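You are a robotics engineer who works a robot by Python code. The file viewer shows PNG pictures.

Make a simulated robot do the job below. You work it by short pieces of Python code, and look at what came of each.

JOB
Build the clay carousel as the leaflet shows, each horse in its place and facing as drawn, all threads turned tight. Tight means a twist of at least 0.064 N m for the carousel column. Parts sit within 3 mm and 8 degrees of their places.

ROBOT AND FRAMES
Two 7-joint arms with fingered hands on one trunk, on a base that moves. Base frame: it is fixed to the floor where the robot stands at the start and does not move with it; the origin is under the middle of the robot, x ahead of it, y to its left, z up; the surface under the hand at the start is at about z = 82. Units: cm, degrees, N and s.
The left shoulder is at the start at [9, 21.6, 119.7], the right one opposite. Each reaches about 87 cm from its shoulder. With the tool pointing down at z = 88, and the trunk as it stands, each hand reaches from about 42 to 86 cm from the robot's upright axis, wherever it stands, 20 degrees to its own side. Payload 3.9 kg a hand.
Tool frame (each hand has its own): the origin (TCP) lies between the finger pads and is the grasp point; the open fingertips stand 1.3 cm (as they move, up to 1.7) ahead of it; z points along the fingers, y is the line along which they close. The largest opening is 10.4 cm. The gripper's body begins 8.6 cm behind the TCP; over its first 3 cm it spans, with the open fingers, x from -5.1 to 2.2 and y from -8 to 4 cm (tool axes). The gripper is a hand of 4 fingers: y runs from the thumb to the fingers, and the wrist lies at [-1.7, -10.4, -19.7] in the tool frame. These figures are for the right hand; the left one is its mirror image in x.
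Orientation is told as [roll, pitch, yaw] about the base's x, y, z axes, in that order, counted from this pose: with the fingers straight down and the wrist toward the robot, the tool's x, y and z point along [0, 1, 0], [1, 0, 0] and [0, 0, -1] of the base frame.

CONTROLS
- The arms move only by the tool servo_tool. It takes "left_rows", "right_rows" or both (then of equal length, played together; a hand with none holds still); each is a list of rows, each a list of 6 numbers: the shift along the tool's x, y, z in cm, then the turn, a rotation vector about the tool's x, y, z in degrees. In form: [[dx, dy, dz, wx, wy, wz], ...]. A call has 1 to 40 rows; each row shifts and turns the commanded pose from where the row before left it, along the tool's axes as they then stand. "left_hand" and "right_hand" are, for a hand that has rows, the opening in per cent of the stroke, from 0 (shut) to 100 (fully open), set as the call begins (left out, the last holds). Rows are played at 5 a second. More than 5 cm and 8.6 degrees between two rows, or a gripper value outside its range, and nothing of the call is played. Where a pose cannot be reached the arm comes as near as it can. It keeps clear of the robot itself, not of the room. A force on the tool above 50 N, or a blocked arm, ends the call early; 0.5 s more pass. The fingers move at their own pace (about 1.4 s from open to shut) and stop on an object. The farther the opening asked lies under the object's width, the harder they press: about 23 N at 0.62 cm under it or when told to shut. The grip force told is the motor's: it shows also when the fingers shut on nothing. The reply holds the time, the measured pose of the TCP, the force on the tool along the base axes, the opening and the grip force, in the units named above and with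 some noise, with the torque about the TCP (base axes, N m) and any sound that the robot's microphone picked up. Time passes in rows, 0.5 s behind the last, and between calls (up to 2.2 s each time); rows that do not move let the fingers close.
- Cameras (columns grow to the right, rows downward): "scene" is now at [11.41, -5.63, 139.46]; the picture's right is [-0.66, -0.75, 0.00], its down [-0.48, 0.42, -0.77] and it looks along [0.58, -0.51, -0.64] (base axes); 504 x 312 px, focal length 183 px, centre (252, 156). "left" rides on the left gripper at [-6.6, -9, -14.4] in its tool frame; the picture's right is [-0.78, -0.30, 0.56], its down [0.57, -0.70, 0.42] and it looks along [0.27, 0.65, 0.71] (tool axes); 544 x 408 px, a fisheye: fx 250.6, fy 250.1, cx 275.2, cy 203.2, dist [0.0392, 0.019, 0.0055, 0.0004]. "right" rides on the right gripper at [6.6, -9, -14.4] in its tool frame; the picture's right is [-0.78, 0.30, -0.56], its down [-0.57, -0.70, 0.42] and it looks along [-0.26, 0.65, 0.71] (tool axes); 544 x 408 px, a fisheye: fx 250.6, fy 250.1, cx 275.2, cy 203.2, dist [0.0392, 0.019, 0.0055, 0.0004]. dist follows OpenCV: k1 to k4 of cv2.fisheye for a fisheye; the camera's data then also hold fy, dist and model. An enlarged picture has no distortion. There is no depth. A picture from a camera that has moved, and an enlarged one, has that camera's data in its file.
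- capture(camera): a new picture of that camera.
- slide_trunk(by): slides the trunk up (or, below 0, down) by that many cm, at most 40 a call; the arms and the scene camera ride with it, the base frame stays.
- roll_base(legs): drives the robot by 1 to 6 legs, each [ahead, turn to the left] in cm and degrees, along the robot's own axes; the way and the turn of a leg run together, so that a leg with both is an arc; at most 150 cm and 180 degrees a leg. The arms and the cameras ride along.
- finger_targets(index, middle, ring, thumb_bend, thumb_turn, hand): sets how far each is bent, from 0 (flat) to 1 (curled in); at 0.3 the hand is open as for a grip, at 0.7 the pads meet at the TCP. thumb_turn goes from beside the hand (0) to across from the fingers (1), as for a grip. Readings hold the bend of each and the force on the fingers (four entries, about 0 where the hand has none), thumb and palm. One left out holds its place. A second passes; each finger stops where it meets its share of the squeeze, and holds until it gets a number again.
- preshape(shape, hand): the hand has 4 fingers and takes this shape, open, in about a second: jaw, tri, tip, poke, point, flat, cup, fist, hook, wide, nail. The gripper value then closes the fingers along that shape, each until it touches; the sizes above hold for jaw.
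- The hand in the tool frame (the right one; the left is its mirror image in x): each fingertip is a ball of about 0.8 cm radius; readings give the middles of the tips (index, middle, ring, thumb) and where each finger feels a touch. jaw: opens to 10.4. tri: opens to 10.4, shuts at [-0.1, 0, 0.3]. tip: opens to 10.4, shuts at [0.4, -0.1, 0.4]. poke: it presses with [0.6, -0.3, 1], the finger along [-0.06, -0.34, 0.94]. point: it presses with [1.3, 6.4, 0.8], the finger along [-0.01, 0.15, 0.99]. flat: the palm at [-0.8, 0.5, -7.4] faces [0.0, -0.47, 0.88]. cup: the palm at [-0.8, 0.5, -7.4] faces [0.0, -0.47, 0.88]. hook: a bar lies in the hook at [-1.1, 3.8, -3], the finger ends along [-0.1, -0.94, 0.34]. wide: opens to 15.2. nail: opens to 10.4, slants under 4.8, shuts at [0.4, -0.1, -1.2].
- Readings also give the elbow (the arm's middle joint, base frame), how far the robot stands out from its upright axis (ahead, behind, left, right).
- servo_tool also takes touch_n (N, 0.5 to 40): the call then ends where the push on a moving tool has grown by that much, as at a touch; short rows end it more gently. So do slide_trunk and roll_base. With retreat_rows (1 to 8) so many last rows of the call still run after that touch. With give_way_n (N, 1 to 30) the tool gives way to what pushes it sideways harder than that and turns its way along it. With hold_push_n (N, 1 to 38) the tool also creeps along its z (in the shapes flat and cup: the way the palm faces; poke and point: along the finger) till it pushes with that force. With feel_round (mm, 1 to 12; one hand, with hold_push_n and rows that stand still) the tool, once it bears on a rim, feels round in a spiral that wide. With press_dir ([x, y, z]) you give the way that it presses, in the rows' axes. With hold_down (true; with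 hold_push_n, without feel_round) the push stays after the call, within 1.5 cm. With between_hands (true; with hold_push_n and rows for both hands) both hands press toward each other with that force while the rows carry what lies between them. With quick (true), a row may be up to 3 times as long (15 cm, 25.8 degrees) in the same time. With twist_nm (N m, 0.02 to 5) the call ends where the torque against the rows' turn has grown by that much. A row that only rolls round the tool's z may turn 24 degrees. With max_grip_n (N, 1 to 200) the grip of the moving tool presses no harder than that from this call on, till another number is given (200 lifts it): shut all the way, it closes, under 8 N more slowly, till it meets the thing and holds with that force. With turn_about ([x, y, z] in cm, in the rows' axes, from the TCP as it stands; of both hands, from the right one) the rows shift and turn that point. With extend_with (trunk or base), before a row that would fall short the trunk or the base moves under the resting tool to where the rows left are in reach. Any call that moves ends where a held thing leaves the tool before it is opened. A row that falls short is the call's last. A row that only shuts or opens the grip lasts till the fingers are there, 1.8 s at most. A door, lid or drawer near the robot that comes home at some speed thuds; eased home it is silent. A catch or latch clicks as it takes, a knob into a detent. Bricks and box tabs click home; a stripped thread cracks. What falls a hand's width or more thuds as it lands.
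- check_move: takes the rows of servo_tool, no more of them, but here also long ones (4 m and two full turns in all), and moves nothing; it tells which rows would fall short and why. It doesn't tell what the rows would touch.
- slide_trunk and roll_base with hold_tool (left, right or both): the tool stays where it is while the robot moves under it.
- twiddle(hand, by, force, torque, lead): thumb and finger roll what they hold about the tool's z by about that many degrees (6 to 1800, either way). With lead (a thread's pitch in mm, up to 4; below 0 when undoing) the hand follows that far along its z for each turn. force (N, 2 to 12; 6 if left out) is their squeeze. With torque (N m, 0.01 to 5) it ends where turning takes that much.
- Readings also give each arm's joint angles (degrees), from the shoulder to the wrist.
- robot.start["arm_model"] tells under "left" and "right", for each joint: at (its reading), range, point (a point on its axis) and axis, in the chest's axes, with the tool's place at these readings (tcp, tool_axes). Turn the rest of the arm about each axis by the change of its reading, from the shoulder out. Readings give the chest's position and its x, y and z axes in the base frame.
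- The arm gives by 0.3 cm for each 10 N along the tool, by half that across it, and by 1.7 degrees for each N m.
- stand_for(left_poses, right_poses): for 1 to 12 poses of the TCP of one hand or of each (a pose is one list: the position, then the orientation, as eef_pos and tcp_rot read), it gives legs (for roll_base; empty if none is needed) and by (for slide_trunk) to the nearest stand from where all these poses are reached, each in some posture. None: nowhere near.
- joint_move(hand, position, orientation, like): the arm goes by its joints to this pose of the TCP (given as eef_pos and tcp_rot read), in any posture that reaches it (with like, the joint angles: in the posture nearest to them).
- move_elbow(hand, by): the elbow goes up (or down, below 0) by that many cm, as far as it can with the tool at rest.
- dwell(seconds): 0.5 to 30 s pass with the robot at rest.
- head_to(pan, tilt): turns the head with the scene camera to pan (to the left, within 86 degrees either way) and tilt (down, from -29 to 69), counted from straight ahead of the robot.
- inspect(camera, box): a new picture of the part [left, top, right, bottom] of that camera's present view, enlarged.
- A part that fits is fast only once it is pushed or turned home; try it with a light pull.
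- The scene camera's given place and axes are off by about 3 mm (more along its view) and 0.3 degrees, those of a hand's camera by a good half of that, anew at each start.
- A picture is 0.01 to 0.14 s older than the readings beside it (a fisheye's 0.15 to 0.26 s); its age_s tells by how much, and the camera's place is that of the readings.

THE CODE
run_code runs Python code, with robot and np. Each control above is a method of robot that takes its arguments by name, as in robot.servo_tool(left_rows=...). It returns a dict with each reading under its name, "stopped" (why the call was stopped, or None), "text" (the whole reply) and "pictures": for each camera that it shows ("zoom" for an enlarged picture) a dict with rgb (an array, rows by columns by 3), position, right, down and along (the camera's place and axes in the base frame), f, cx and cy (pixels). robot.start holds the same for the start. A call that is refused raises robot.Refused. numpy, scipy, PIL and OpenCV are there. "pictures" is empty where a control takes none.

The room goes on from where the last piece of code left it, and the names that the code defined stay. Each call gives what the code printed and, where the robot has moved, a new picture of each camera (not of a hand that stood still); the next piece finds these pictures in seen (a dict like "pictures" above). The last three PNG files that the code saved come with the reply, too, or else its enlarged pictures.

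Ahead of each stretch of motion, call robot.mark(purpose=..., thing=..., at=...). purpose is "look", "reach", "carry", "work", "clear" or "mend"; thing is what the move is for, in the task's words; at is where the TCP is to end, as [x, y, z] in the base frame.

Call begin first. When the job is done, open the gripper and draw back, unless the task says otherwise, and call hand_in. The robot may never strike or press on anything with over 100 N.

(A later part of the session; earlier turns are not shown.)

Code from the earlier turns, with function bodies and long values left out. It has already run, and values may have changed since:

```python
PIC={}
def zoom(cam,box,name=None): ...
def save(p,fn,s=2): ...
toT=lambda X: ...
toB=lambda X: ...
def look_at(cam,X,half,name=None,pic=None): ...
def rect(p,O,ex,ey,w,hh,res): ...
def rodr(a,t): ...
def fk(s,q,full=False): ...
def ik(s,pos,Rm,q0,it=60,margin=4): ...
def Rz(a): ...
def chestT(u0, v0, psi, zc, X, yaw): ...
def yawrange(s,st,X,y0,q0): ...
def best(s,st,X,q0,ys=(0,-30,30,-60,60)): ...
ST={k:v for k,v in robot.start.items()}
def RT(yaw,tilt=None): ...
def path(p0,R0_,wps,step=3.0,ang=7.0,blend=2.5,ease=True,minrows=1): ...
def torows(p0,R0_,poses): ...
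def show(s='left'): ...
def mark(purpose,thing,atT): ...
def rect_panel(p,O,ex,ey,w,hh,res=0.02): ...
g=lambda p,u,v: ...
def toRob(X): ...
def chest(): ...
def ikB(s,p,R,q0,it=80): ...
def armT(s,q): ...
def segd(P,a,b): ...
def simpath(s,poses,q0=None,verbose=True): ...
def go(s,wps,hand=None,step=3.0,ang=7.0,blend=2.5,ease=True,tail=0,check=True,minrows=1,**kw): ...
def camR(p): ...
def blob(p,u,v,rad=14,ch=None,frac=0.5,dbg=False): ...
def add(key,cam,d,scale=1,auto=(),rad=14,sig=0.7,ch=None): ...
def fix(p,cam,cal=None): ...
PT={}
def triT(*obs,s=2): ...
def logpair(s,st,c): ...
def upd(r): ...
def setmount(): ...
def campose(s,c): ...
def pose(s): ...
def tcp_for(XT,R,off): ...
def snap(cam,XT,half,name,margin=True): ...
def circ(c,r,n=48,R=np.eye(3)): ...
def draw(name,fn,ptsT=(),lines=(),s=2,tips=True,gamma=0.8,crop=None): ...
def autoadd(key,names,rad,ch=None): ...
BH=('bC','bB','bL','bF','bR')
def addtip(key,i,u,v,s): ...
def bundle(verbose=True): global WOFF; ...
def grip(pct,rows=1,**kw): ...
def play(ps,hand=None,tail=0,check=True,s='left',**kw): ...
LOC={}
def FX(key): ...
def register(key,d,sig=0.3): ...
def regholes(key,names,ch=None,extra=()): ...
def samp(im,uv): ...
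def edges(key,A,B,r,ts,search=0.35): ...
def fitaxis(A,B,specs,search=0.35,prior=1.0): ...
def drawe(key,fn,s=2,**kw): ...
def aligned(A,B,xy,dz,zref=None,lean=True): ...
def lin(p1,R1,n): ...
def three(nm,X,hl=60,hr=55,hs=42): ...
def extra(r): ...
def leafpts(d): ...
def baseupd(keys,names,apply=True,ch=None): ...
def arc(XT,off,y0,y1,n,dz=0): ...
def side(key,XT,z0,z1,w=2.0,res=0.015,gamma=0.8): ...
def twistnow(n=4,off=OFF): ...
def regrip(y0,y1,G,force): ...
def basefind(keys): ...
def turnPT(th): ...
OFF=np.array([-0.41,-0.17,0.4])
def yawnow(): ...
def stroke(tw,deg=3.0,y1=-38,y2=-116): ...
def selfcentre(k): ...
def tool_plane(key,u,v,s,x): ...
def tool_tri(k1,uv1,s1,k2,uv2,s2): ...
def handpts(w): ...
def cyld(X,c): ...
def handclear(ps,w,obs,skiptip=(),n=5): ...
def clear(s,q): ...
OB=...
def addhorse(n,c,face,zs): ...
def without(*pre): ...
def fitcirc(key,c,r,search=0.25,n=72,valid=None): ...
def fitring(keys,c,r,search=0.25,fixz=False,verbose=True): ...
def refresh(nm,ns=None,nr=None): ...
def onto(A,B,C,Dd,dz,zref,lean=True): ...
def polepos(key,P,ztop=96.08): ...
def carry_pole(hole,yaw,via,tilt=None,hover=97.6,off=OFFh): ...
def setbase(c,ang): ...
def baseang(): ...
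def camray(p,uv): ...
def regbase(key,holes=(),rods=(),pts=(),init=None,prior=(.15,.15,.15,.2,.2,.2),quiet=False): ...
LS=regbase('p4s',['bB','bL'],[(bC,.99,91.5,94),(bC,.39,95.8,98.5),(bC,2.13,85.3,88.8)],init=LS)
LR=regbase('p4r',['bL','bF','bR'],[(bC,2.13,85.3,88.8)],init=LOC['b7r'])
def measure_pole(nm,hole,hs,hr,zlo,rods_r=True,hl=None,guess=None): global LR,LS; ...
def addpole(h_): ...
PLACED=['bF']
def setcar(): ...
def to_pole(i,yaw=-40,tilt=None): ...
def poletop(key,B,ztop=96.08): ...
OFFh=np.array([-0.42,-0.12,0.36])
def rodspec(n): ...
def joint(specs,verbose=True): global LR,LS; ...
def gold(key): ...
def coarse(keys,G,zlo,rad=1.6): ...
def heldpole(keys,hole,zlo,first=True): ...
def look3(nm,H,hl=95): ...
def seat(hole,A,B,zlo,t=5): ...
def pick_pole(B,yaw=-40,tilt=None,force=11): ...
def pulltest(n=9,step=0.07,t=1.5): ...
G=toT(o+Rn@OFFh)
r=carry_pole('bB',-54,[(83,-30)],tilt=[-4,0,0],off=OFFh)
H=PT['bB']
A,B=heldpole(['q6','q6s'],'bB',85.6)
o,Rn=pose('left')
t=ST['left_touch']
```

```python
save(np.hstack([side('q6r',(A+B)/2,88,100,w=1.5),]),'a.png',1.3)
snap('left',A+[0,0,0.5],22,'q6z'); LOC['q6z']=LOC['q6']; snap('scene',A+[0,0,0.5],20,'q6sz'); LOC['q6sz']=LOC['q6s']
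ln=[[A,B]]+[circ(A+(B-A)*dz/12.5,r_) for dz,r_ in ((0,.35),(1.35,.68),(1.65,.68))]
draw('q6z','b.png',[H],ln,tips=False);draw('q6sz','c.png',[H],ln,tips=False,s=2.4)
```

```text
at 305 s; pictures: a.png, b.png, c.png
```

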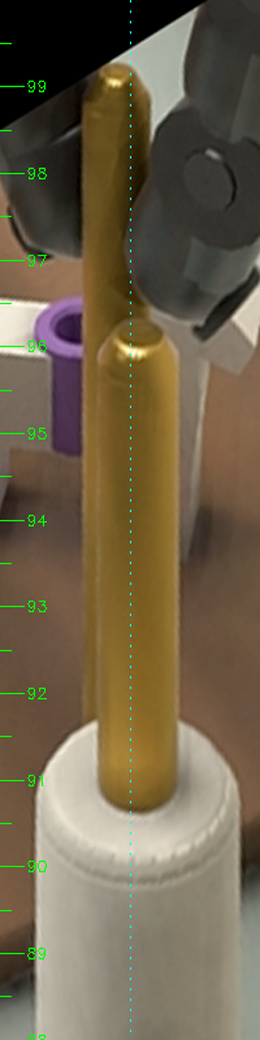

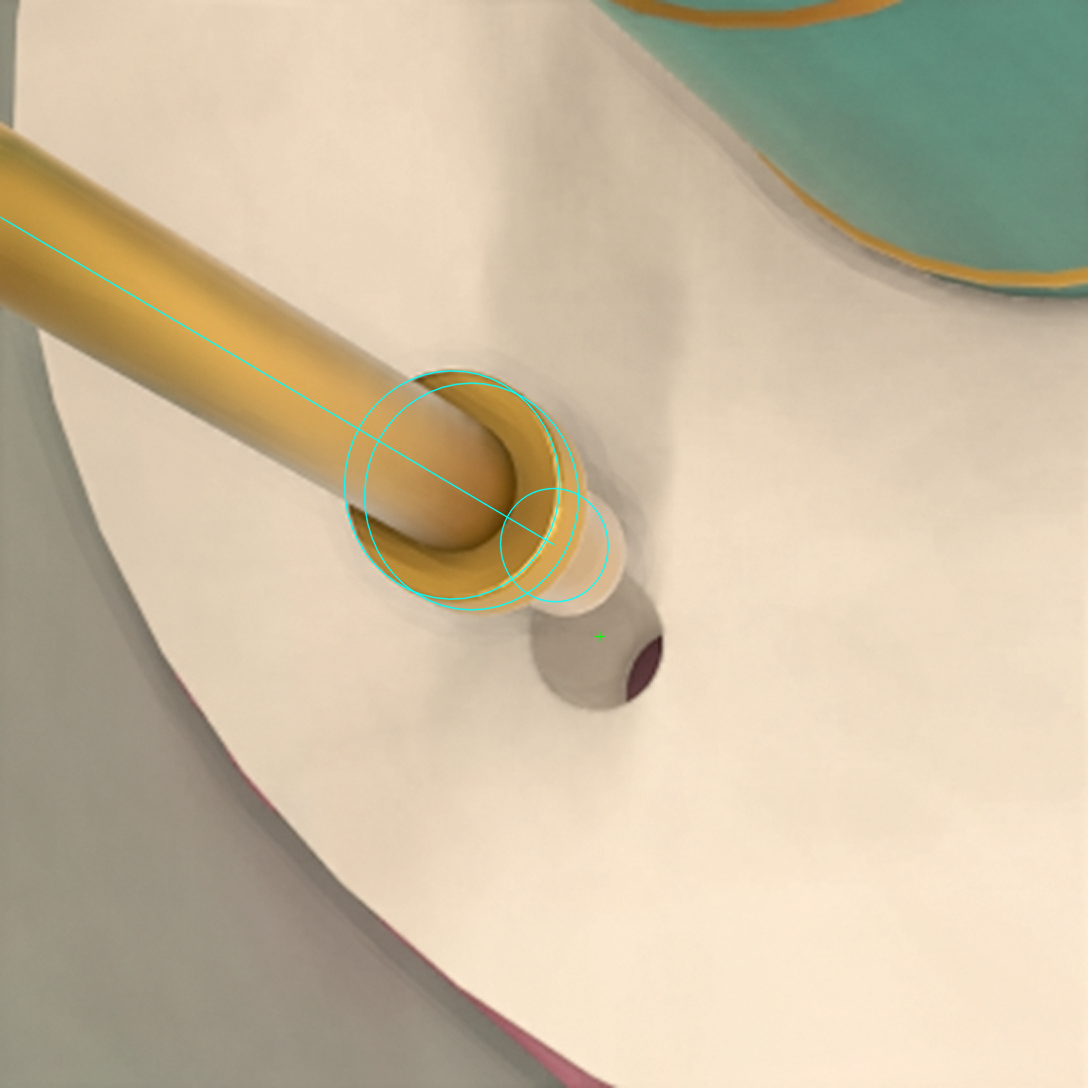

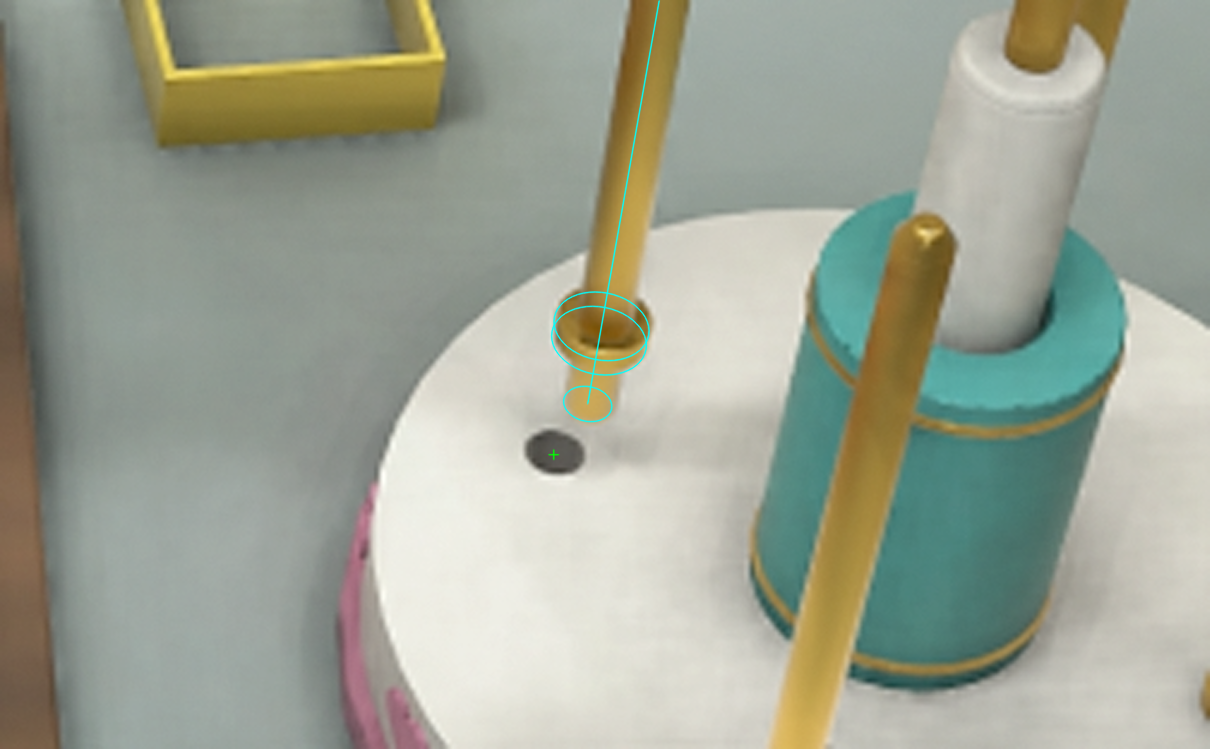

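```python
A2=A+[-0.15,0.05,0.25]; B2=B+[-0.15,0.05,0.25]; H=PT['bB']
mark('carry','pole',H+[0,0,12.3])
play(lin(*aligned(A2,B2,H,-1.2,85.85),3),tail=2)
look3('q7',H); joint({'q7s':([],['bF','bL']),'q7r':([],['bF','bR','bL','pin']),'q7':([],['bF','bL'])}); H=PT['bB']; A,B=heldpole(['q7','q7s'],'bB',84.65,False)
save(side('q7r',H,88,100,w=1.5),'a.png',1.3)
snap('left',H+[0,0,0.5],22,'q6z'); LOC['q6z']=LOC['q7']; snap('scene',H+[0,0,0.5],20,'q6sz'); LOC['q6sz']=LOC['q7s']
ln=[[H,H+[0,0,5]]]+[circ(H+[0,0,dz],r_) for dz,r_ in ((0,.41),(1.65,.68),(1.95,.68))]
draw('q6z','b.png',[H],ln,tips=False);draw('q6sz','c.png',[H],ln,tips=False,s=2.4)
```

```text
left t=306.5 T [ 80.24 -43.69  96.65] rpyT [  0.77  -3.81 -53.82] w 0.21 gf 5.0 F [-0.3, -0.2, -0.2] M [-0.03, -0.03, 0.03] stop: None
  q7s [ 0.   -0.01  0.03  0.01 -0.02  0.02] px [] rods 26 mad 0.010
  q7r [-0.33  0.01 -0.08 -0.13  0.65  0.  ] px [] rods 42 mad 0.005
  q7 [ 0.05  0.03 -0.06  0.05  0.02  0.25] px [] rods 23 mad 0.005
base [ 77.18 -48.66] angle 62.05
  q7 15 res med -0.001 mad 0.002 r 0.39
  q7s 15 res med -0.003 mad 0.006 r 0.38
axis low [ 79.47 -43.66  84.65] high [ 79.39 -43.8   97.15] lean deg [-0.34 -0.63]
tip off [-0.15  0.4   0.32]
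at 307 s; pictures: scene, left, a.png, b.png, c.png
```

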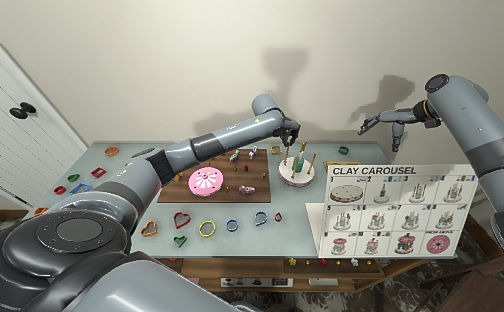

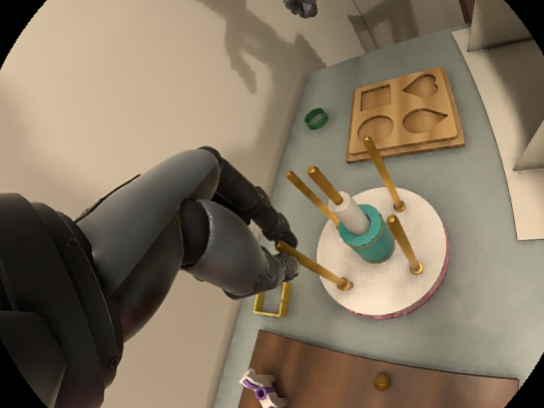

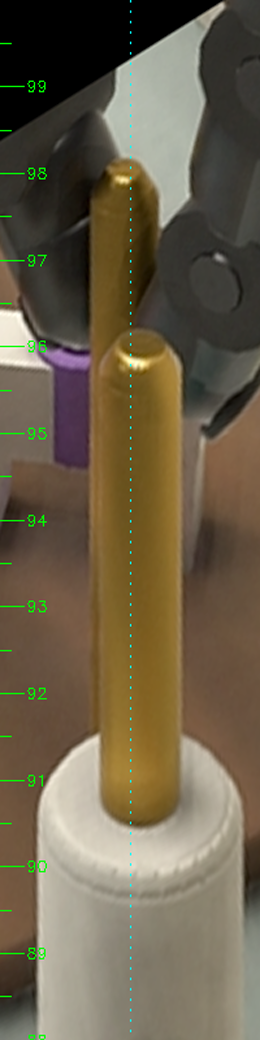

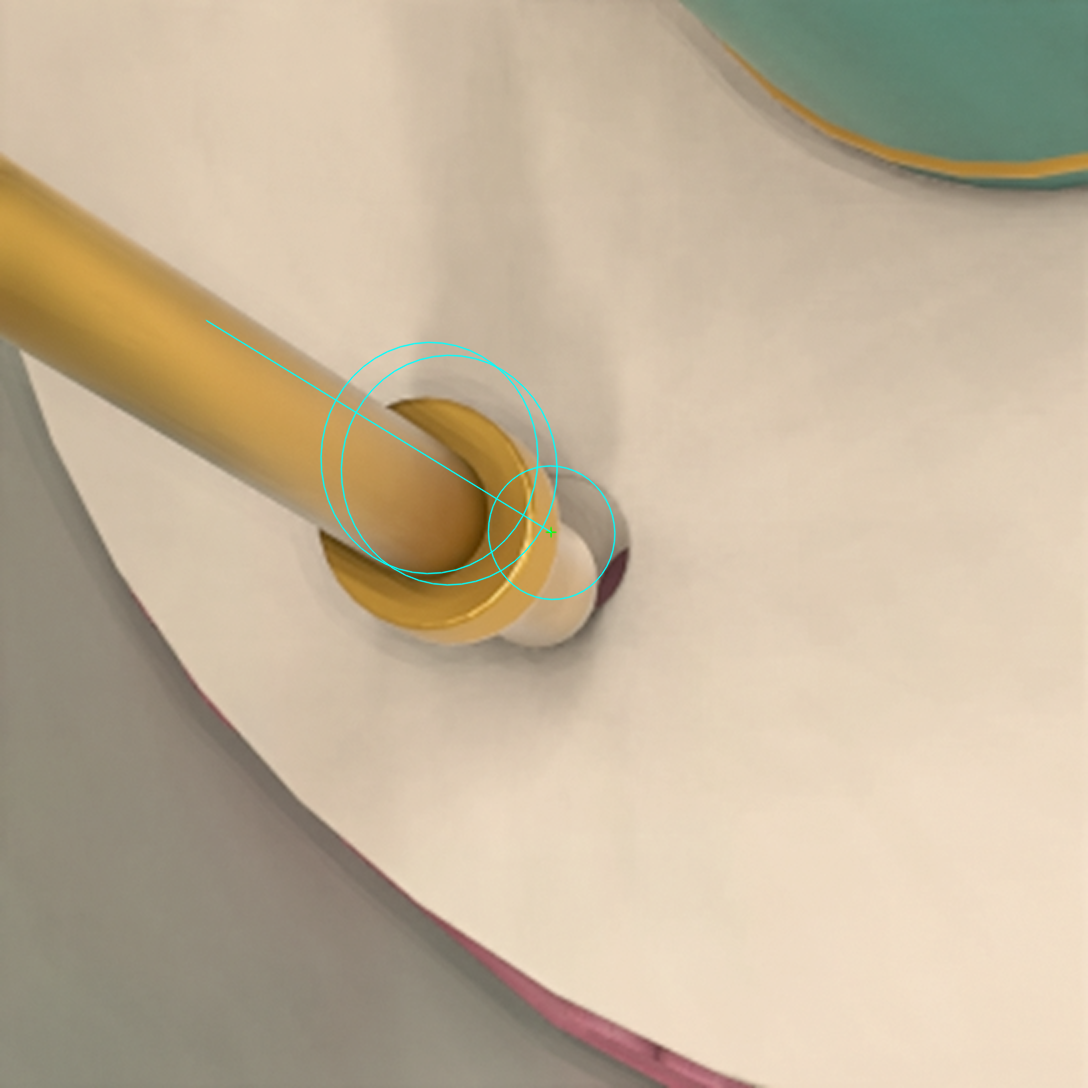

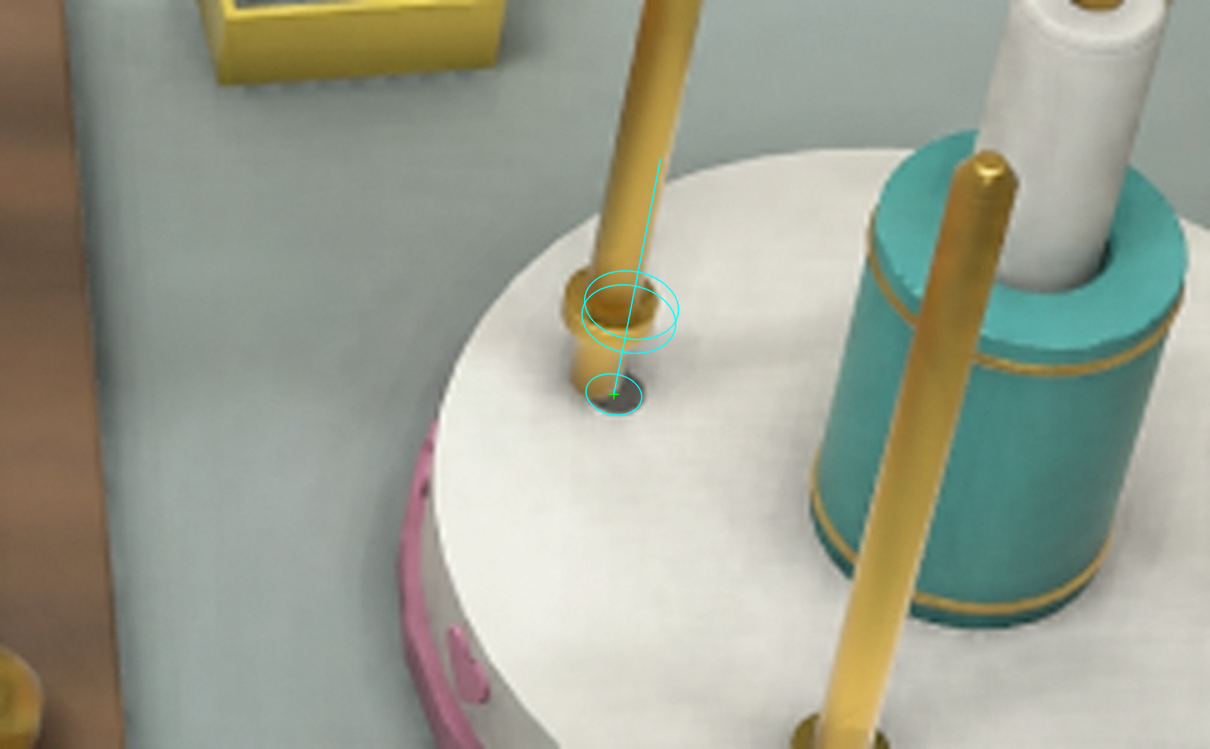

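```python
A=H+[0.10,0.29,0.32]; B=H+[0.02,0.17,12.8]
ok=seat('bB',A,B,84.65); print(ok)
```

```text
left t=310.0 T [ 80.47 -43.96  94.69] rpyT [  0.85  -3.85 -53.75] w 0.16 gf 9.4 F [2.5, 0.0, 0.2] M [-0.02, 0.05, 0.0] stop: None
['heard: snap']
sank 1.96
left t=311.5 T [ 80.26 -43.93  94.59] rpyT [  0.68  -3.76 -53.85] w 0.02 gf 9.9 F [2.5, 1.0, 0.1] M [-0.08, 0.04, -0.05] stop: stopped in row 5 (left hand): the force on the tool changed by as much as was asked; the commanded pose now lies on the row's line, as far along as the tool got
["stopped in row 5 (left hand): the force on the tool changed by as much as was asked; the commanded pose now lies on the row's line, as far along as the tool got"]
rose -0.10 held
True
at 311 s; pictures: scene, left, c.png
```

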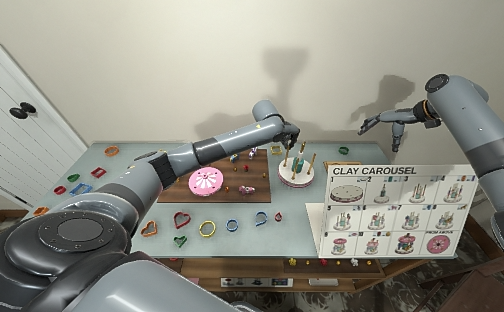

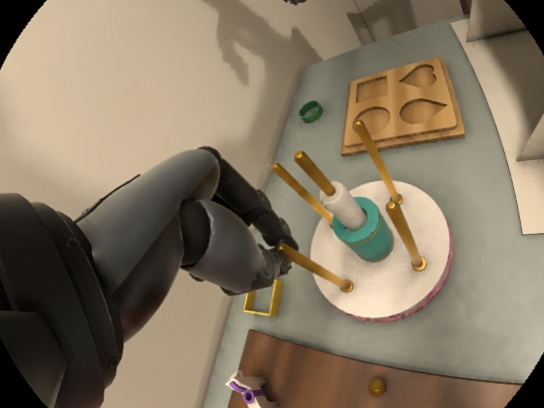

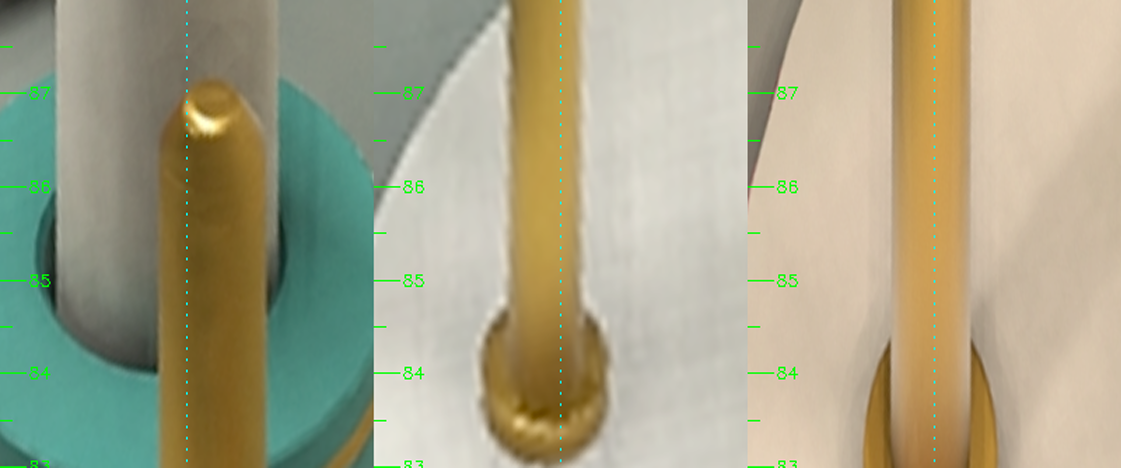

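```python
print({k:ST[k] for k in ST if k.startswith('left_')})
look3('q8',H)
ln=[[PT[n],PT[n]+[0,0,12.07]] for n in BH[1:]]+[circ(PT['bC'],8.1),[PT['bC'],PT['bC']+[0,0,15]]]
LOC['q8s']=LS; LOC['q8r']=LR; LOC['q8']=LOC['q7']
draw('q8','a.png',lines=ln,s=1.8); draw('q8r','b.png',lines=ln,s=1.8); draw('q8s','c.png',lines=ln,s=2.2)
```

```text
{'left_eef_pos': [54.32, -73.68, 94.74], 'left_tcp_rot': [0.7, -3.8, -78.8], 'left_contact_force': [2.5, 1.0, 0.1], 'left_moment': [-0.08, 0.04, -0.05], 'left_grip_width': 0.02, 'left_grip_force': 9.9, 'left_shape': 'tip', 'left_bend': [0.72, 1.0, 1.0, 0.72, 1.0], 'left_finger forces': [0.1, 0.0, 0.0, 0.0, 2.1, 0.0], 'left_fingertips': [[-0.7, 0.11, 0.24], [1.12, -0.34, -5.67], [3.04, -0.36, -6.39], [0.18, -0.37, 0.08]], 'left_joint angles': [44.4, 41.7, -43.4, 92.0, 47.5, -58.1, 18.1], 'left_elbow': [47.41, -27.66, 109.88], 'left_mean force': [0.21, -0.03, 0.1], 'left_touch': [None, None, None, [-0.71, -1.0, -1.75]]}
at 311 s; pictures: a.png, b.png, c.png
```

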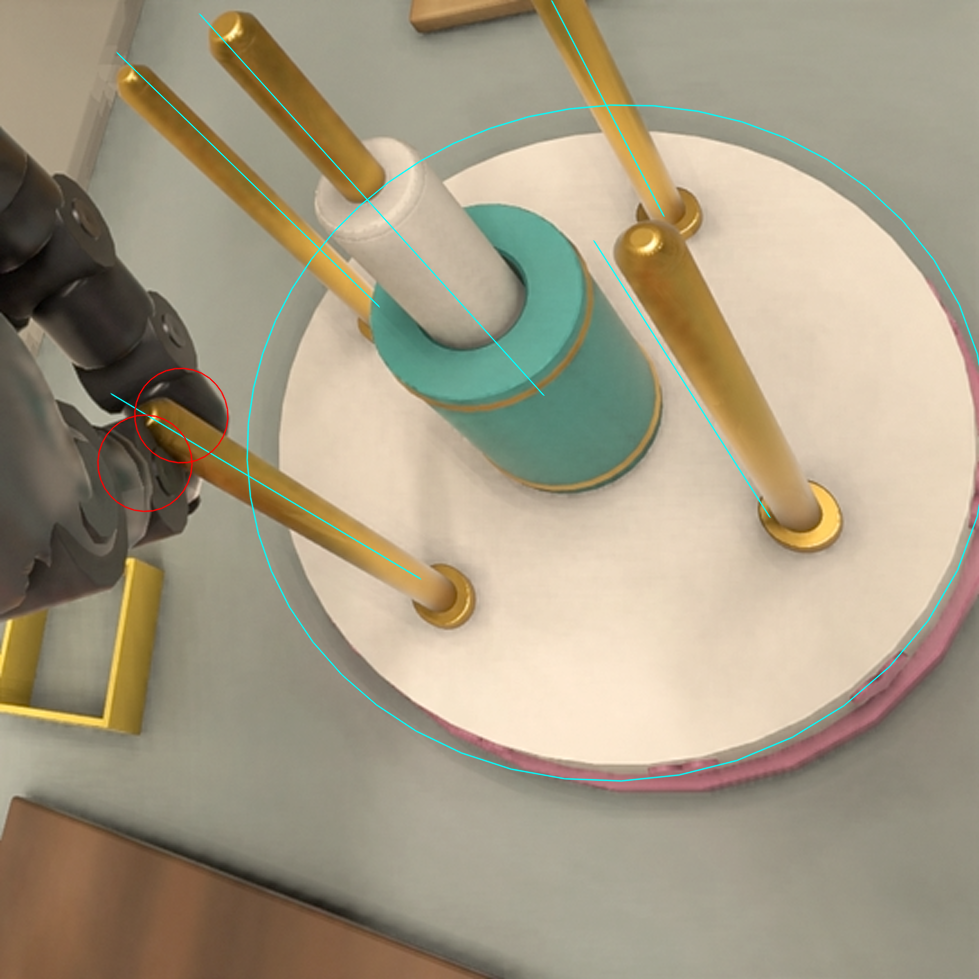

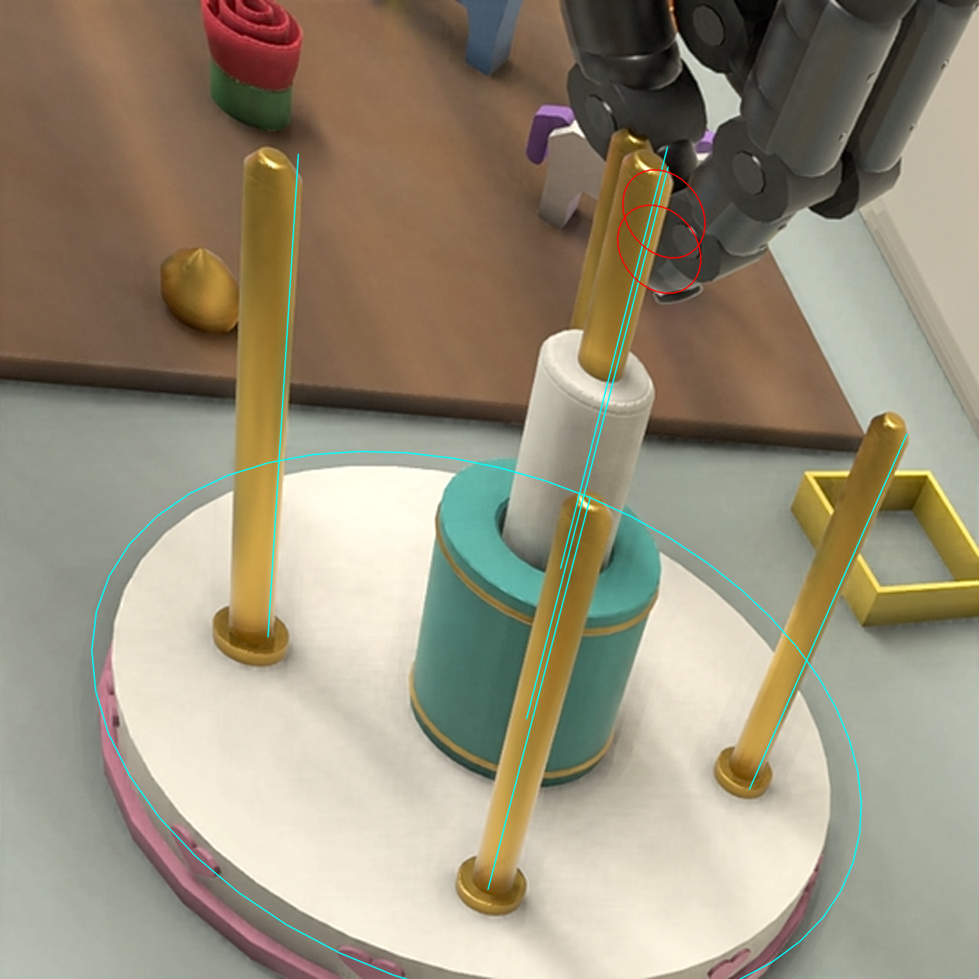

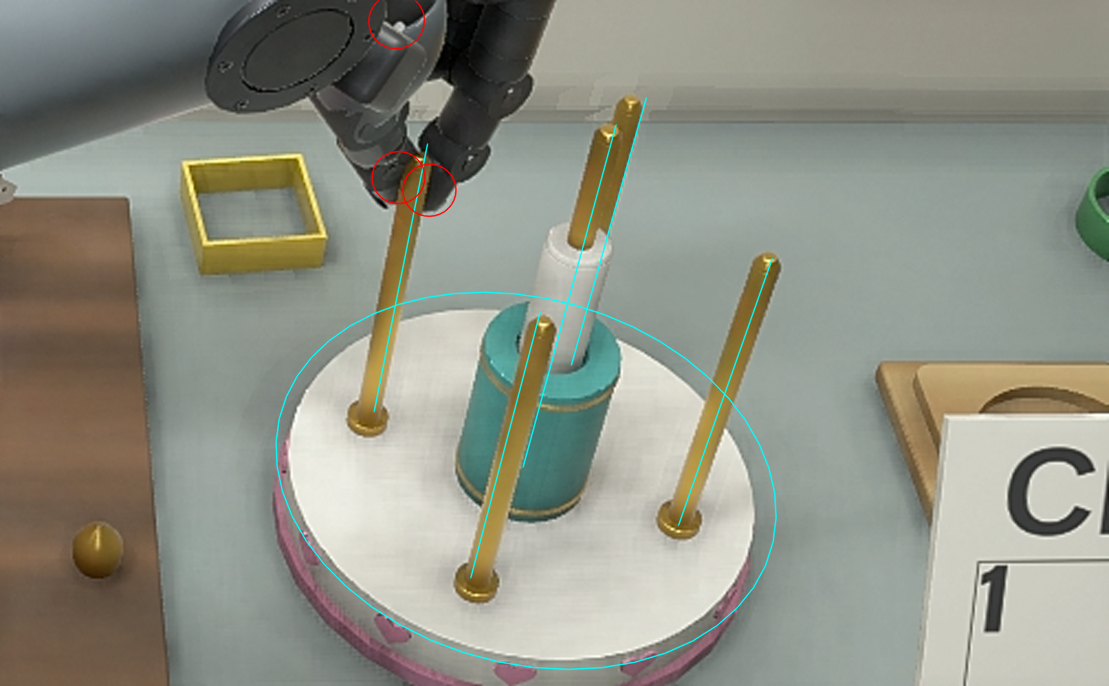

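```python
def zz(box,name):
    zoom('scene',box,name); return np.array(PIC[name]['rgb'])
a=zz([400,172,484,224],'L1'); b=zz([324,196,408,248],'L2'); c=zz([392,200,476,252],'L3')
save(a,'a.png',3); save(b,'b.png',3); save(c,'c.png',3)
print(list(PIC.keys()))
```

```text
['r0a', 'l0a', 'r0b', 'r0c', 'r0d', 's0', 's1', 's2', 'lf0', 'lf1', 'lf2', 's3', 'lfA', 'lfB', 'lfC', 'pan2', 'pan3', 'pan4', 'pan6', 'pan7', 'pan8', 'pan9', 'pan10', 'pan11', 'pan12', 'icon2', 'pan1', 'base1', 'base2', 'base_l2', 'parts_l2', 'parts_s2', 'base_s2', 'parts_l2b', 'base_r3', 'parts_r3', 'rhand_s3', 'drum_l2', 'base_r4', 'parts_r4', 'c1', 'c1s', 'c1w', 'c1b', 'c1r', 'c1h', 'c1d', 'c1p', 't_rr', 't_rs', 't_rl', 'c2', 'c2s', 'c2r', 'c3', 'c3s', 'c3r', 'c4', 'c4s', 'c4r', 'c5', 'c5s', 'c5r', 'g0', 'g0t', 'g1', 'g1t', 'leaf5', 'c6', 'c6s', 'c6r', 'c7', 'c7s', 'c7r', 'c8', 'c8s', 'c8r', 'c9r', 'c9s', 'c9', 'c10r', 'c10s', 'c11r', 'c11s', 'c12r', 'c12s', 'c13r', 'c13s', 'c14r', 'c14s', 'c15s', 'c16s', 'c17s', 'd0', 'hand_s', 'hand_r', 'd1', 'd1s', 'd1r', 'd2', 'd3', 'd3s', 'd3r', 'd4', 'd4s', 'd4r', 'd5s', 'd6', 'd6s', 'd6r', 'b7s', 'b7r', 'd7', 'd7s', 'd7r', 'd8', 'd8s', 'd8r', 'd9', 'd9s', 'd9r', 'p1', 'p1s', 'p2', 'p2s', 'p2r', 'p3', 'p4', 'p4s', 'p4r', 'p5s', 'p5r', 'p6r', 'p6s', 'p7r', 'p7s', 'q1', 'q1s', 'q2s', 'q2r', 'q2', 'q3s', 'q3r', 'q3', 'zr', 'zs', 'zl', 'q4s', 'q4r', 'q4', 'q5s', 'q5r', 'q5', 'yh_l', 'pu_l', 'q6s', 'q6r', 'q6', 'k1', 'k1s', 'k1r', 'q6z', 'q6sz', 'q7s', 'q7r', 'q7', 'q8s', 'q8r', 'q8', 'L1', 'L2', 'L3']
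at 311 s; pictures: a.png, b.png, c.png
```

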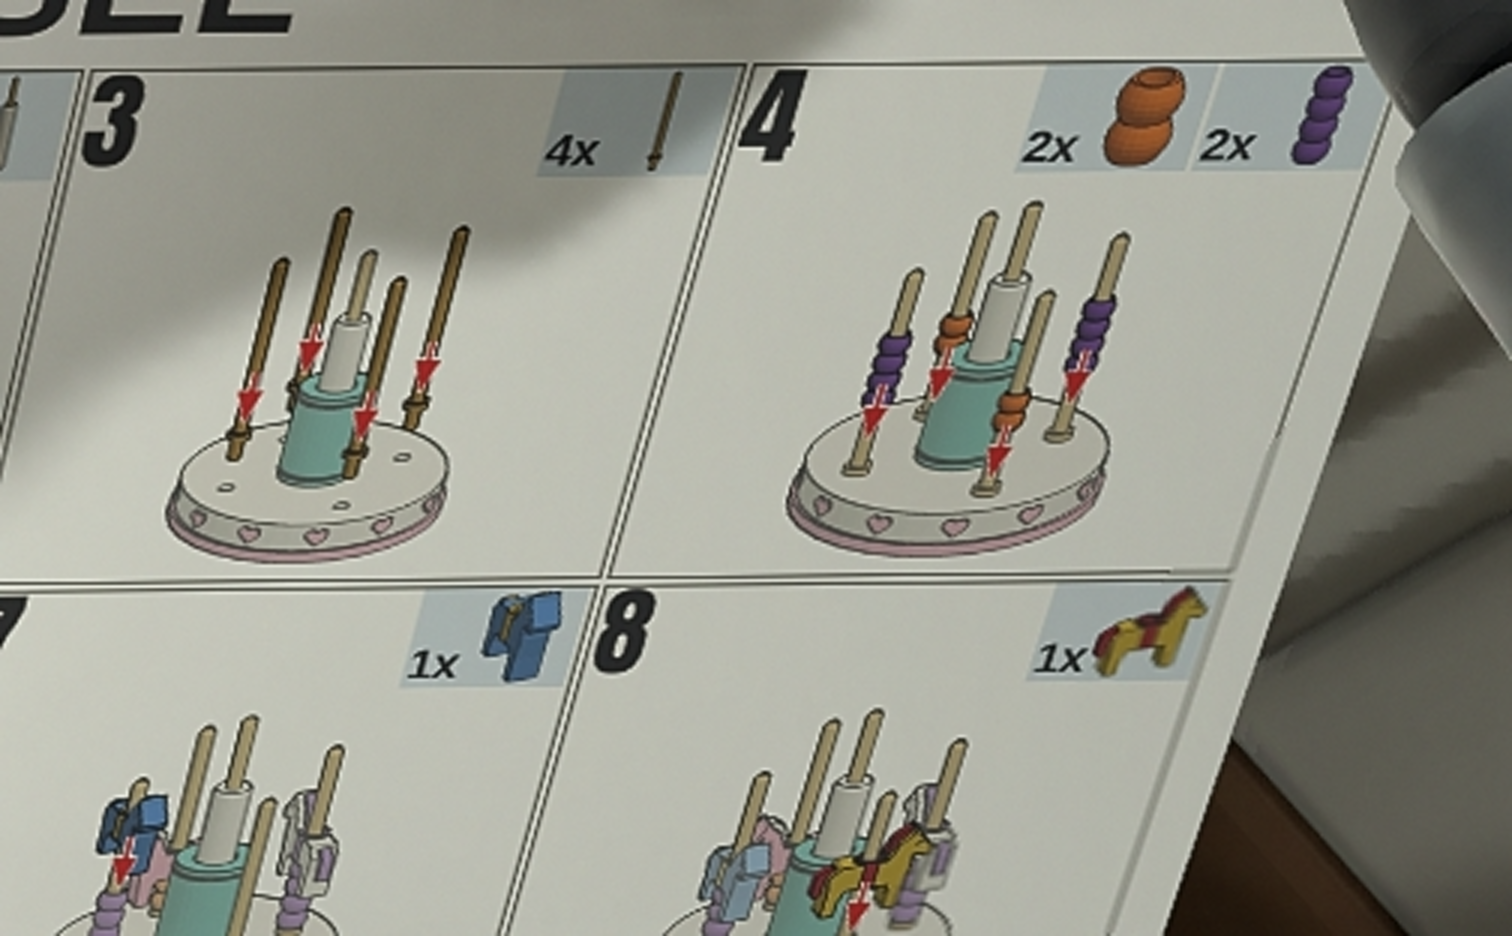

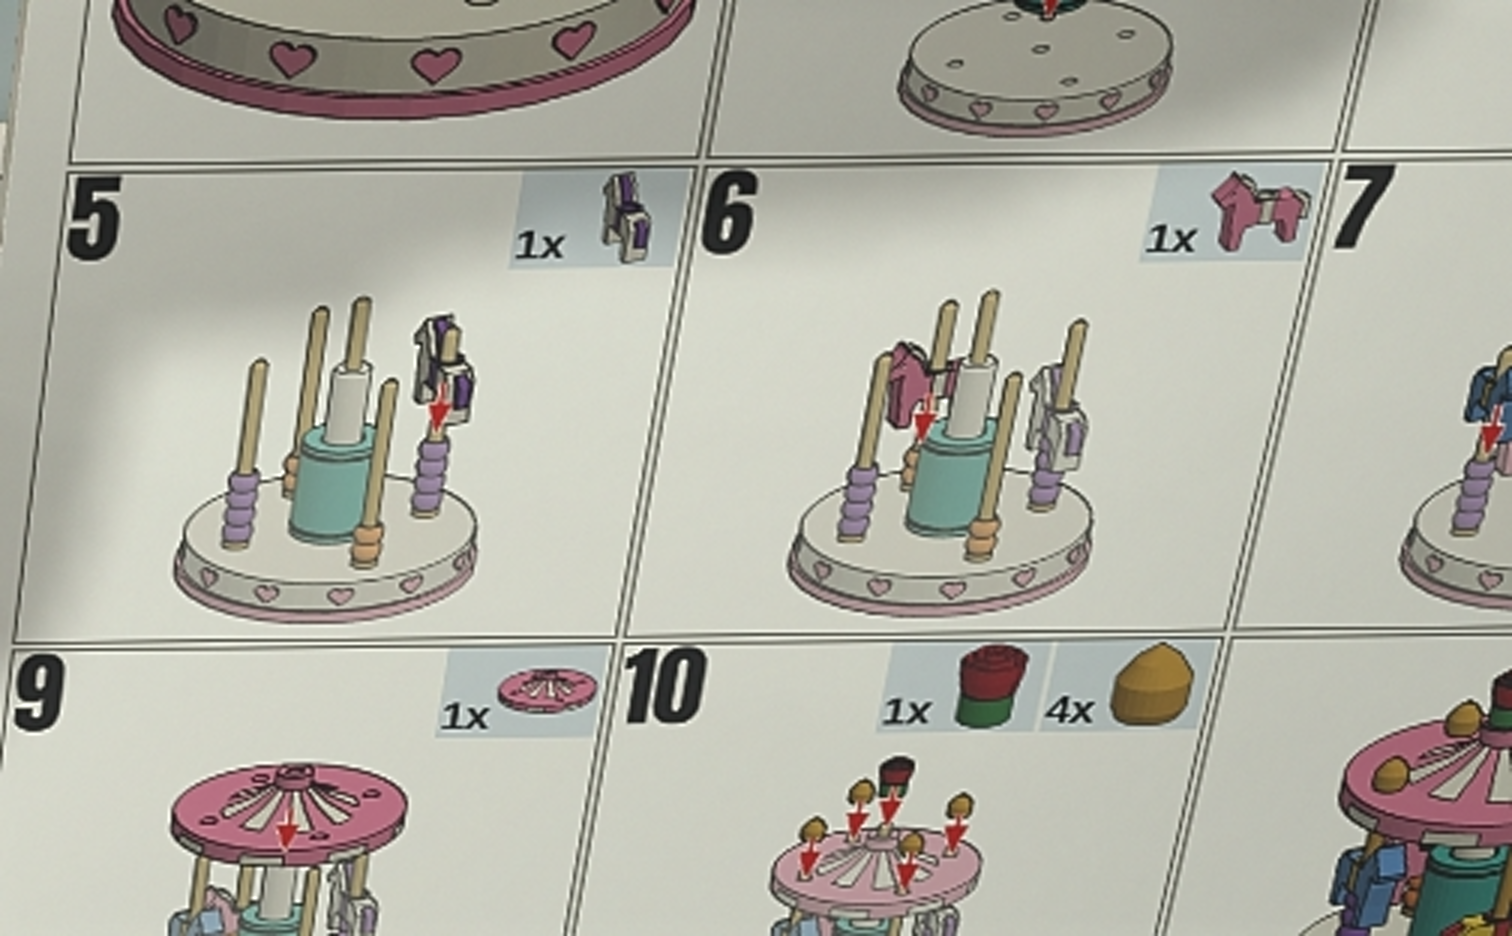

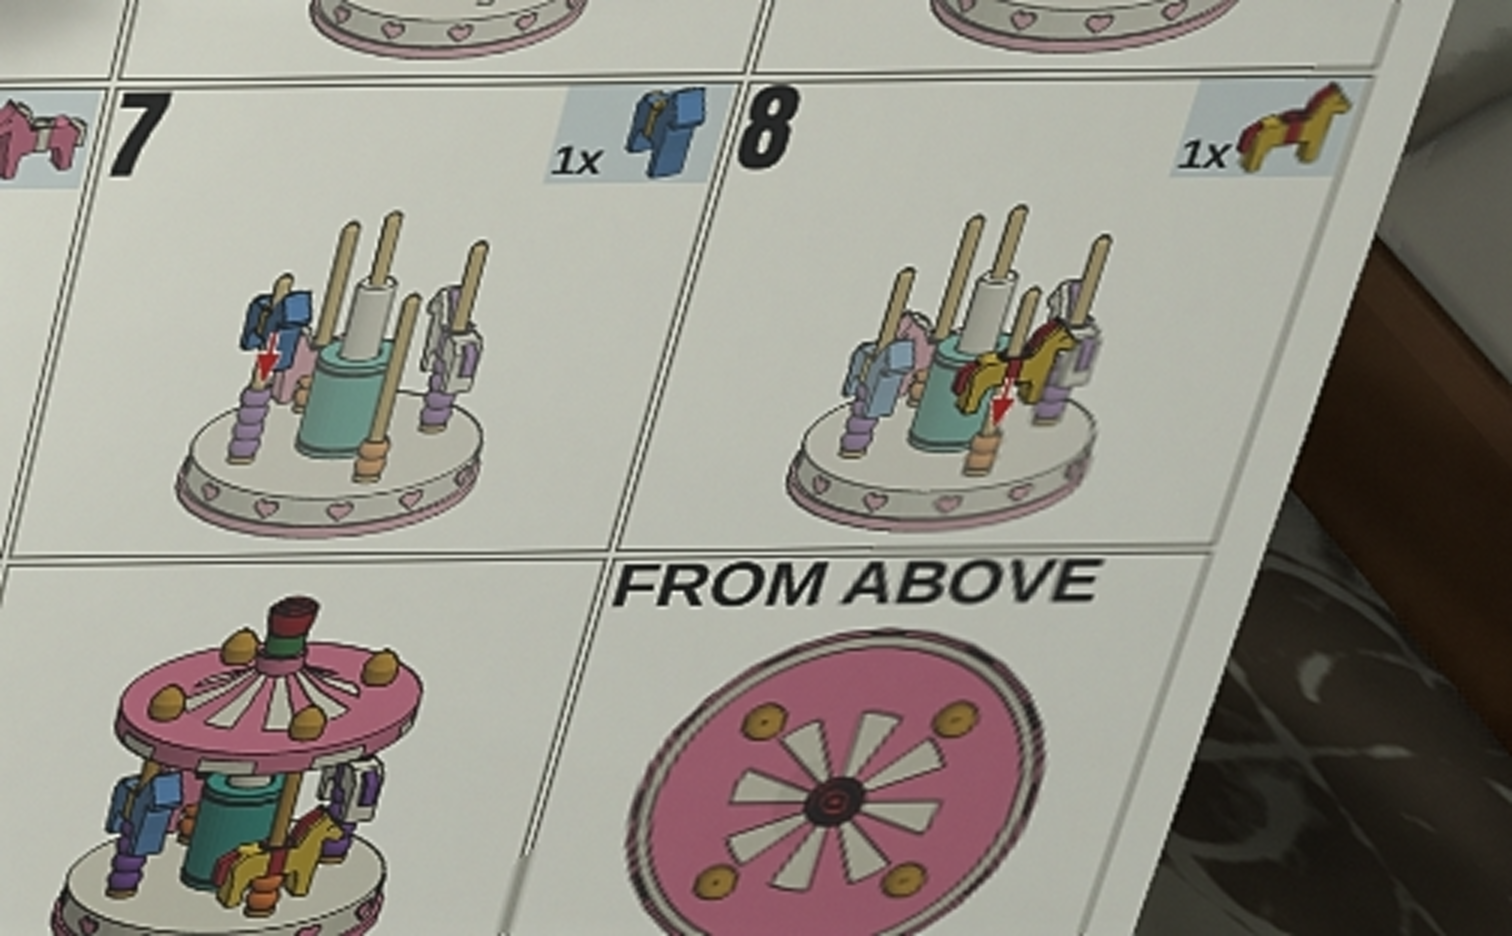

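```python
PLACED.append('bB') if 'bB' not in PLACED else None
setbase(PT['bC']+[-0.3,0.03,0],baseang()+3)
joint({'q8s':([],[('bB',86,92),'bF','bL','pin']),'q8r':([],['bF','bR','bL','pin']),'q8':([],['bF','bL',('bB',86,92),'pin'])})
CAR=lambda:{k:v for k,v in OB.items() if k in('base','shaft','pin','drum') or k.startswith('Pb')}
def bestpose(hole,zp,w,yaws,pit=range(-25,16,5),lean=range(-35,11,5),obs=None,top=6,off=OFF):
    H=PT[hole]; out=[]; obs=obs or CAR()
    for y in yaws:
        for a in pit:
            for b in lean:
                R=RT(y,[a,b,0]); ps=[(tcp_for([H[0],H[1],z],R,off),R) for z in np.arange(zp,97.5,1.0)]
                c=handclear(ps,w,obs,skiptip=('P'+hole,),n=2); v=list(c.values())[0][0]
                out.append((min(v,0.9)-0.004*np.hypot(a,b),y,a,b,c))
    out.sort(key=lambda t:-t[0])
    return out[:top]
print(OFF)
for hole,zp,yaws in (('bB',88.8,(-40,-55,-70)),('bR',86.5,(-90,-105,-120)),('bL',86.5,(-30,-15,0,20,50)),('bF',92,(-30,-60,-90,-120))):
    print(hole,zp)
    for y in yaws:
        for t in bestpose(hole,zp,2.2,[y],top=2): print('  ',t[1:])
```

```text
q8s [ 0.02 -0.01  0.02  0.   -0.01  0.01] px [] rods 37 mad 0.010
  q8r [-0.42 -0.11 -0.08 -0.08  0.69  0.1 ] px [] rods 42 mad 0.004
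  q8 [-0.01  0.03 -0.01  0.04 -0.08  0.27] px [] rods 32 mad 0.007
base [ 76.9  -48.47] angle 65.19
[-0.41 -0.17  0.4 ]
bB 88.8
   (-40, 5, -15, {'PbB': (1.1, 'palm'), 'drum': (1.72, 'indeT')})
   (-40, 10, -15, {'PbB': (0.93, 'thum'), 'drum': (1.7, 'indeT')})
   (-55, 5, -15, {'PbB': (1.1, 'palm'), 'drum': (1.2, 'indeT')})
   (-55, 10, -15, {'PbB': (0.93, 'thum'), 'drum': (1.17, 'indeT')})
   (-70, -10, -25, {'drum': (0.89, 'indeT'), 'PbB': (1.01, 'inde')})
   (-70, -10, -30, {'drum': (0.94, 'indeT'), 'PbB': (1.01, 'inde')})
bR 86.5
   (-90, 0, -20, {'PbR': (1.01, 'palm'), 'base': (1.29, 'thumT')})
   (-90, 5, -20, {'PbR': (1.22, 'palm'), 'base': (1.34, 'indeT')})
   (-105, 0, -20, {'PbR': (1.01, 'palm'), 'base': (1.29, 'thumT')})
   (-105, 5, -20, {'PbR': (1.22, 'palm'), 'base': (1.34, 'indeT')})
   (-120, 0, -20, {'PbR': (1.01, 'palm'), 'base': (1.29, 'thumT')})
   (-120, 5, -20, {'PbR': (1.22, 'palm'), 'base': (1.34, 'indeT')})
bL 86.5
   (-30, -25, -20, {'drum': (0.09, 'inde'), 'PbL': (0.12, 'inde')})
   (-30, -25, -25, {'drum': (0.08, 'inde'), 'base': (0.49, 'thumT')})
   (-15, -25, -35, {'drum': (0.36, 'inde'), 'base': (0.45, 'thumT')})
   (-15, -25, -30, {'drum': (0.3, 'inde'), 'base': (0.47, 'thumT')})
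   (0, -20, -35, {'base': (0.59, 'thumT'), 'drum': (0.62, 'inde')})
   (0, -20, -30, {'drum': (0.52, 'inde'), 'base': (0.61, 'thumT')})
   (20, -10, -25, {'drum': (0.89, 'indeT'), 'base': (0.94, 'thumT')})
   (20, -10, -30, {'base': (0.91, 'thumT'), 'drum': (0.94, 'indeT')})
   (50, 0, -20, {'PbL': (1.01, 'palm'), 'base': (1.29, 'thumT')})
   (50, 5, -20, {'PbL': (1.22, 'palm'), 'base': (1.34, 'indeT')})
bF 92
   (-30, 10, 0, {'PbF': (0.59, 'mid'), 'PbR': (0.8, 'ring')})
   (-30, 15, 0, {'PbR': (0.6, 'ring'), 'PbF': (0.78, 'thum')})
   (-60, 15, -10, {'PbF': (0.91, 'thum'), 'pin': (1.11, 'thum')})
   (-60, 10, -5, {'PbF': (0.87, 'mid'), 'pin': (1.4, 'thum')})
   (-90, 15, -5, {'shaft': (0.81, 'thum'), 'PbF': (0.86, 'thum')})
   (-90, 15, 0, {'PbF': (0.78, 'thum'), 'shaft': (0.96, 'thum')})
   (-120, 10, -15, {'shaft': (0.91, 'thum'), 'PbF': (1.1, 'thum')})
   (-120, 15, -10, {'PbF': (0.91, 'thum'), 'shaft': (1.06, 'thum')})
at 311 s; pictures: none, as the robot has not moved
```

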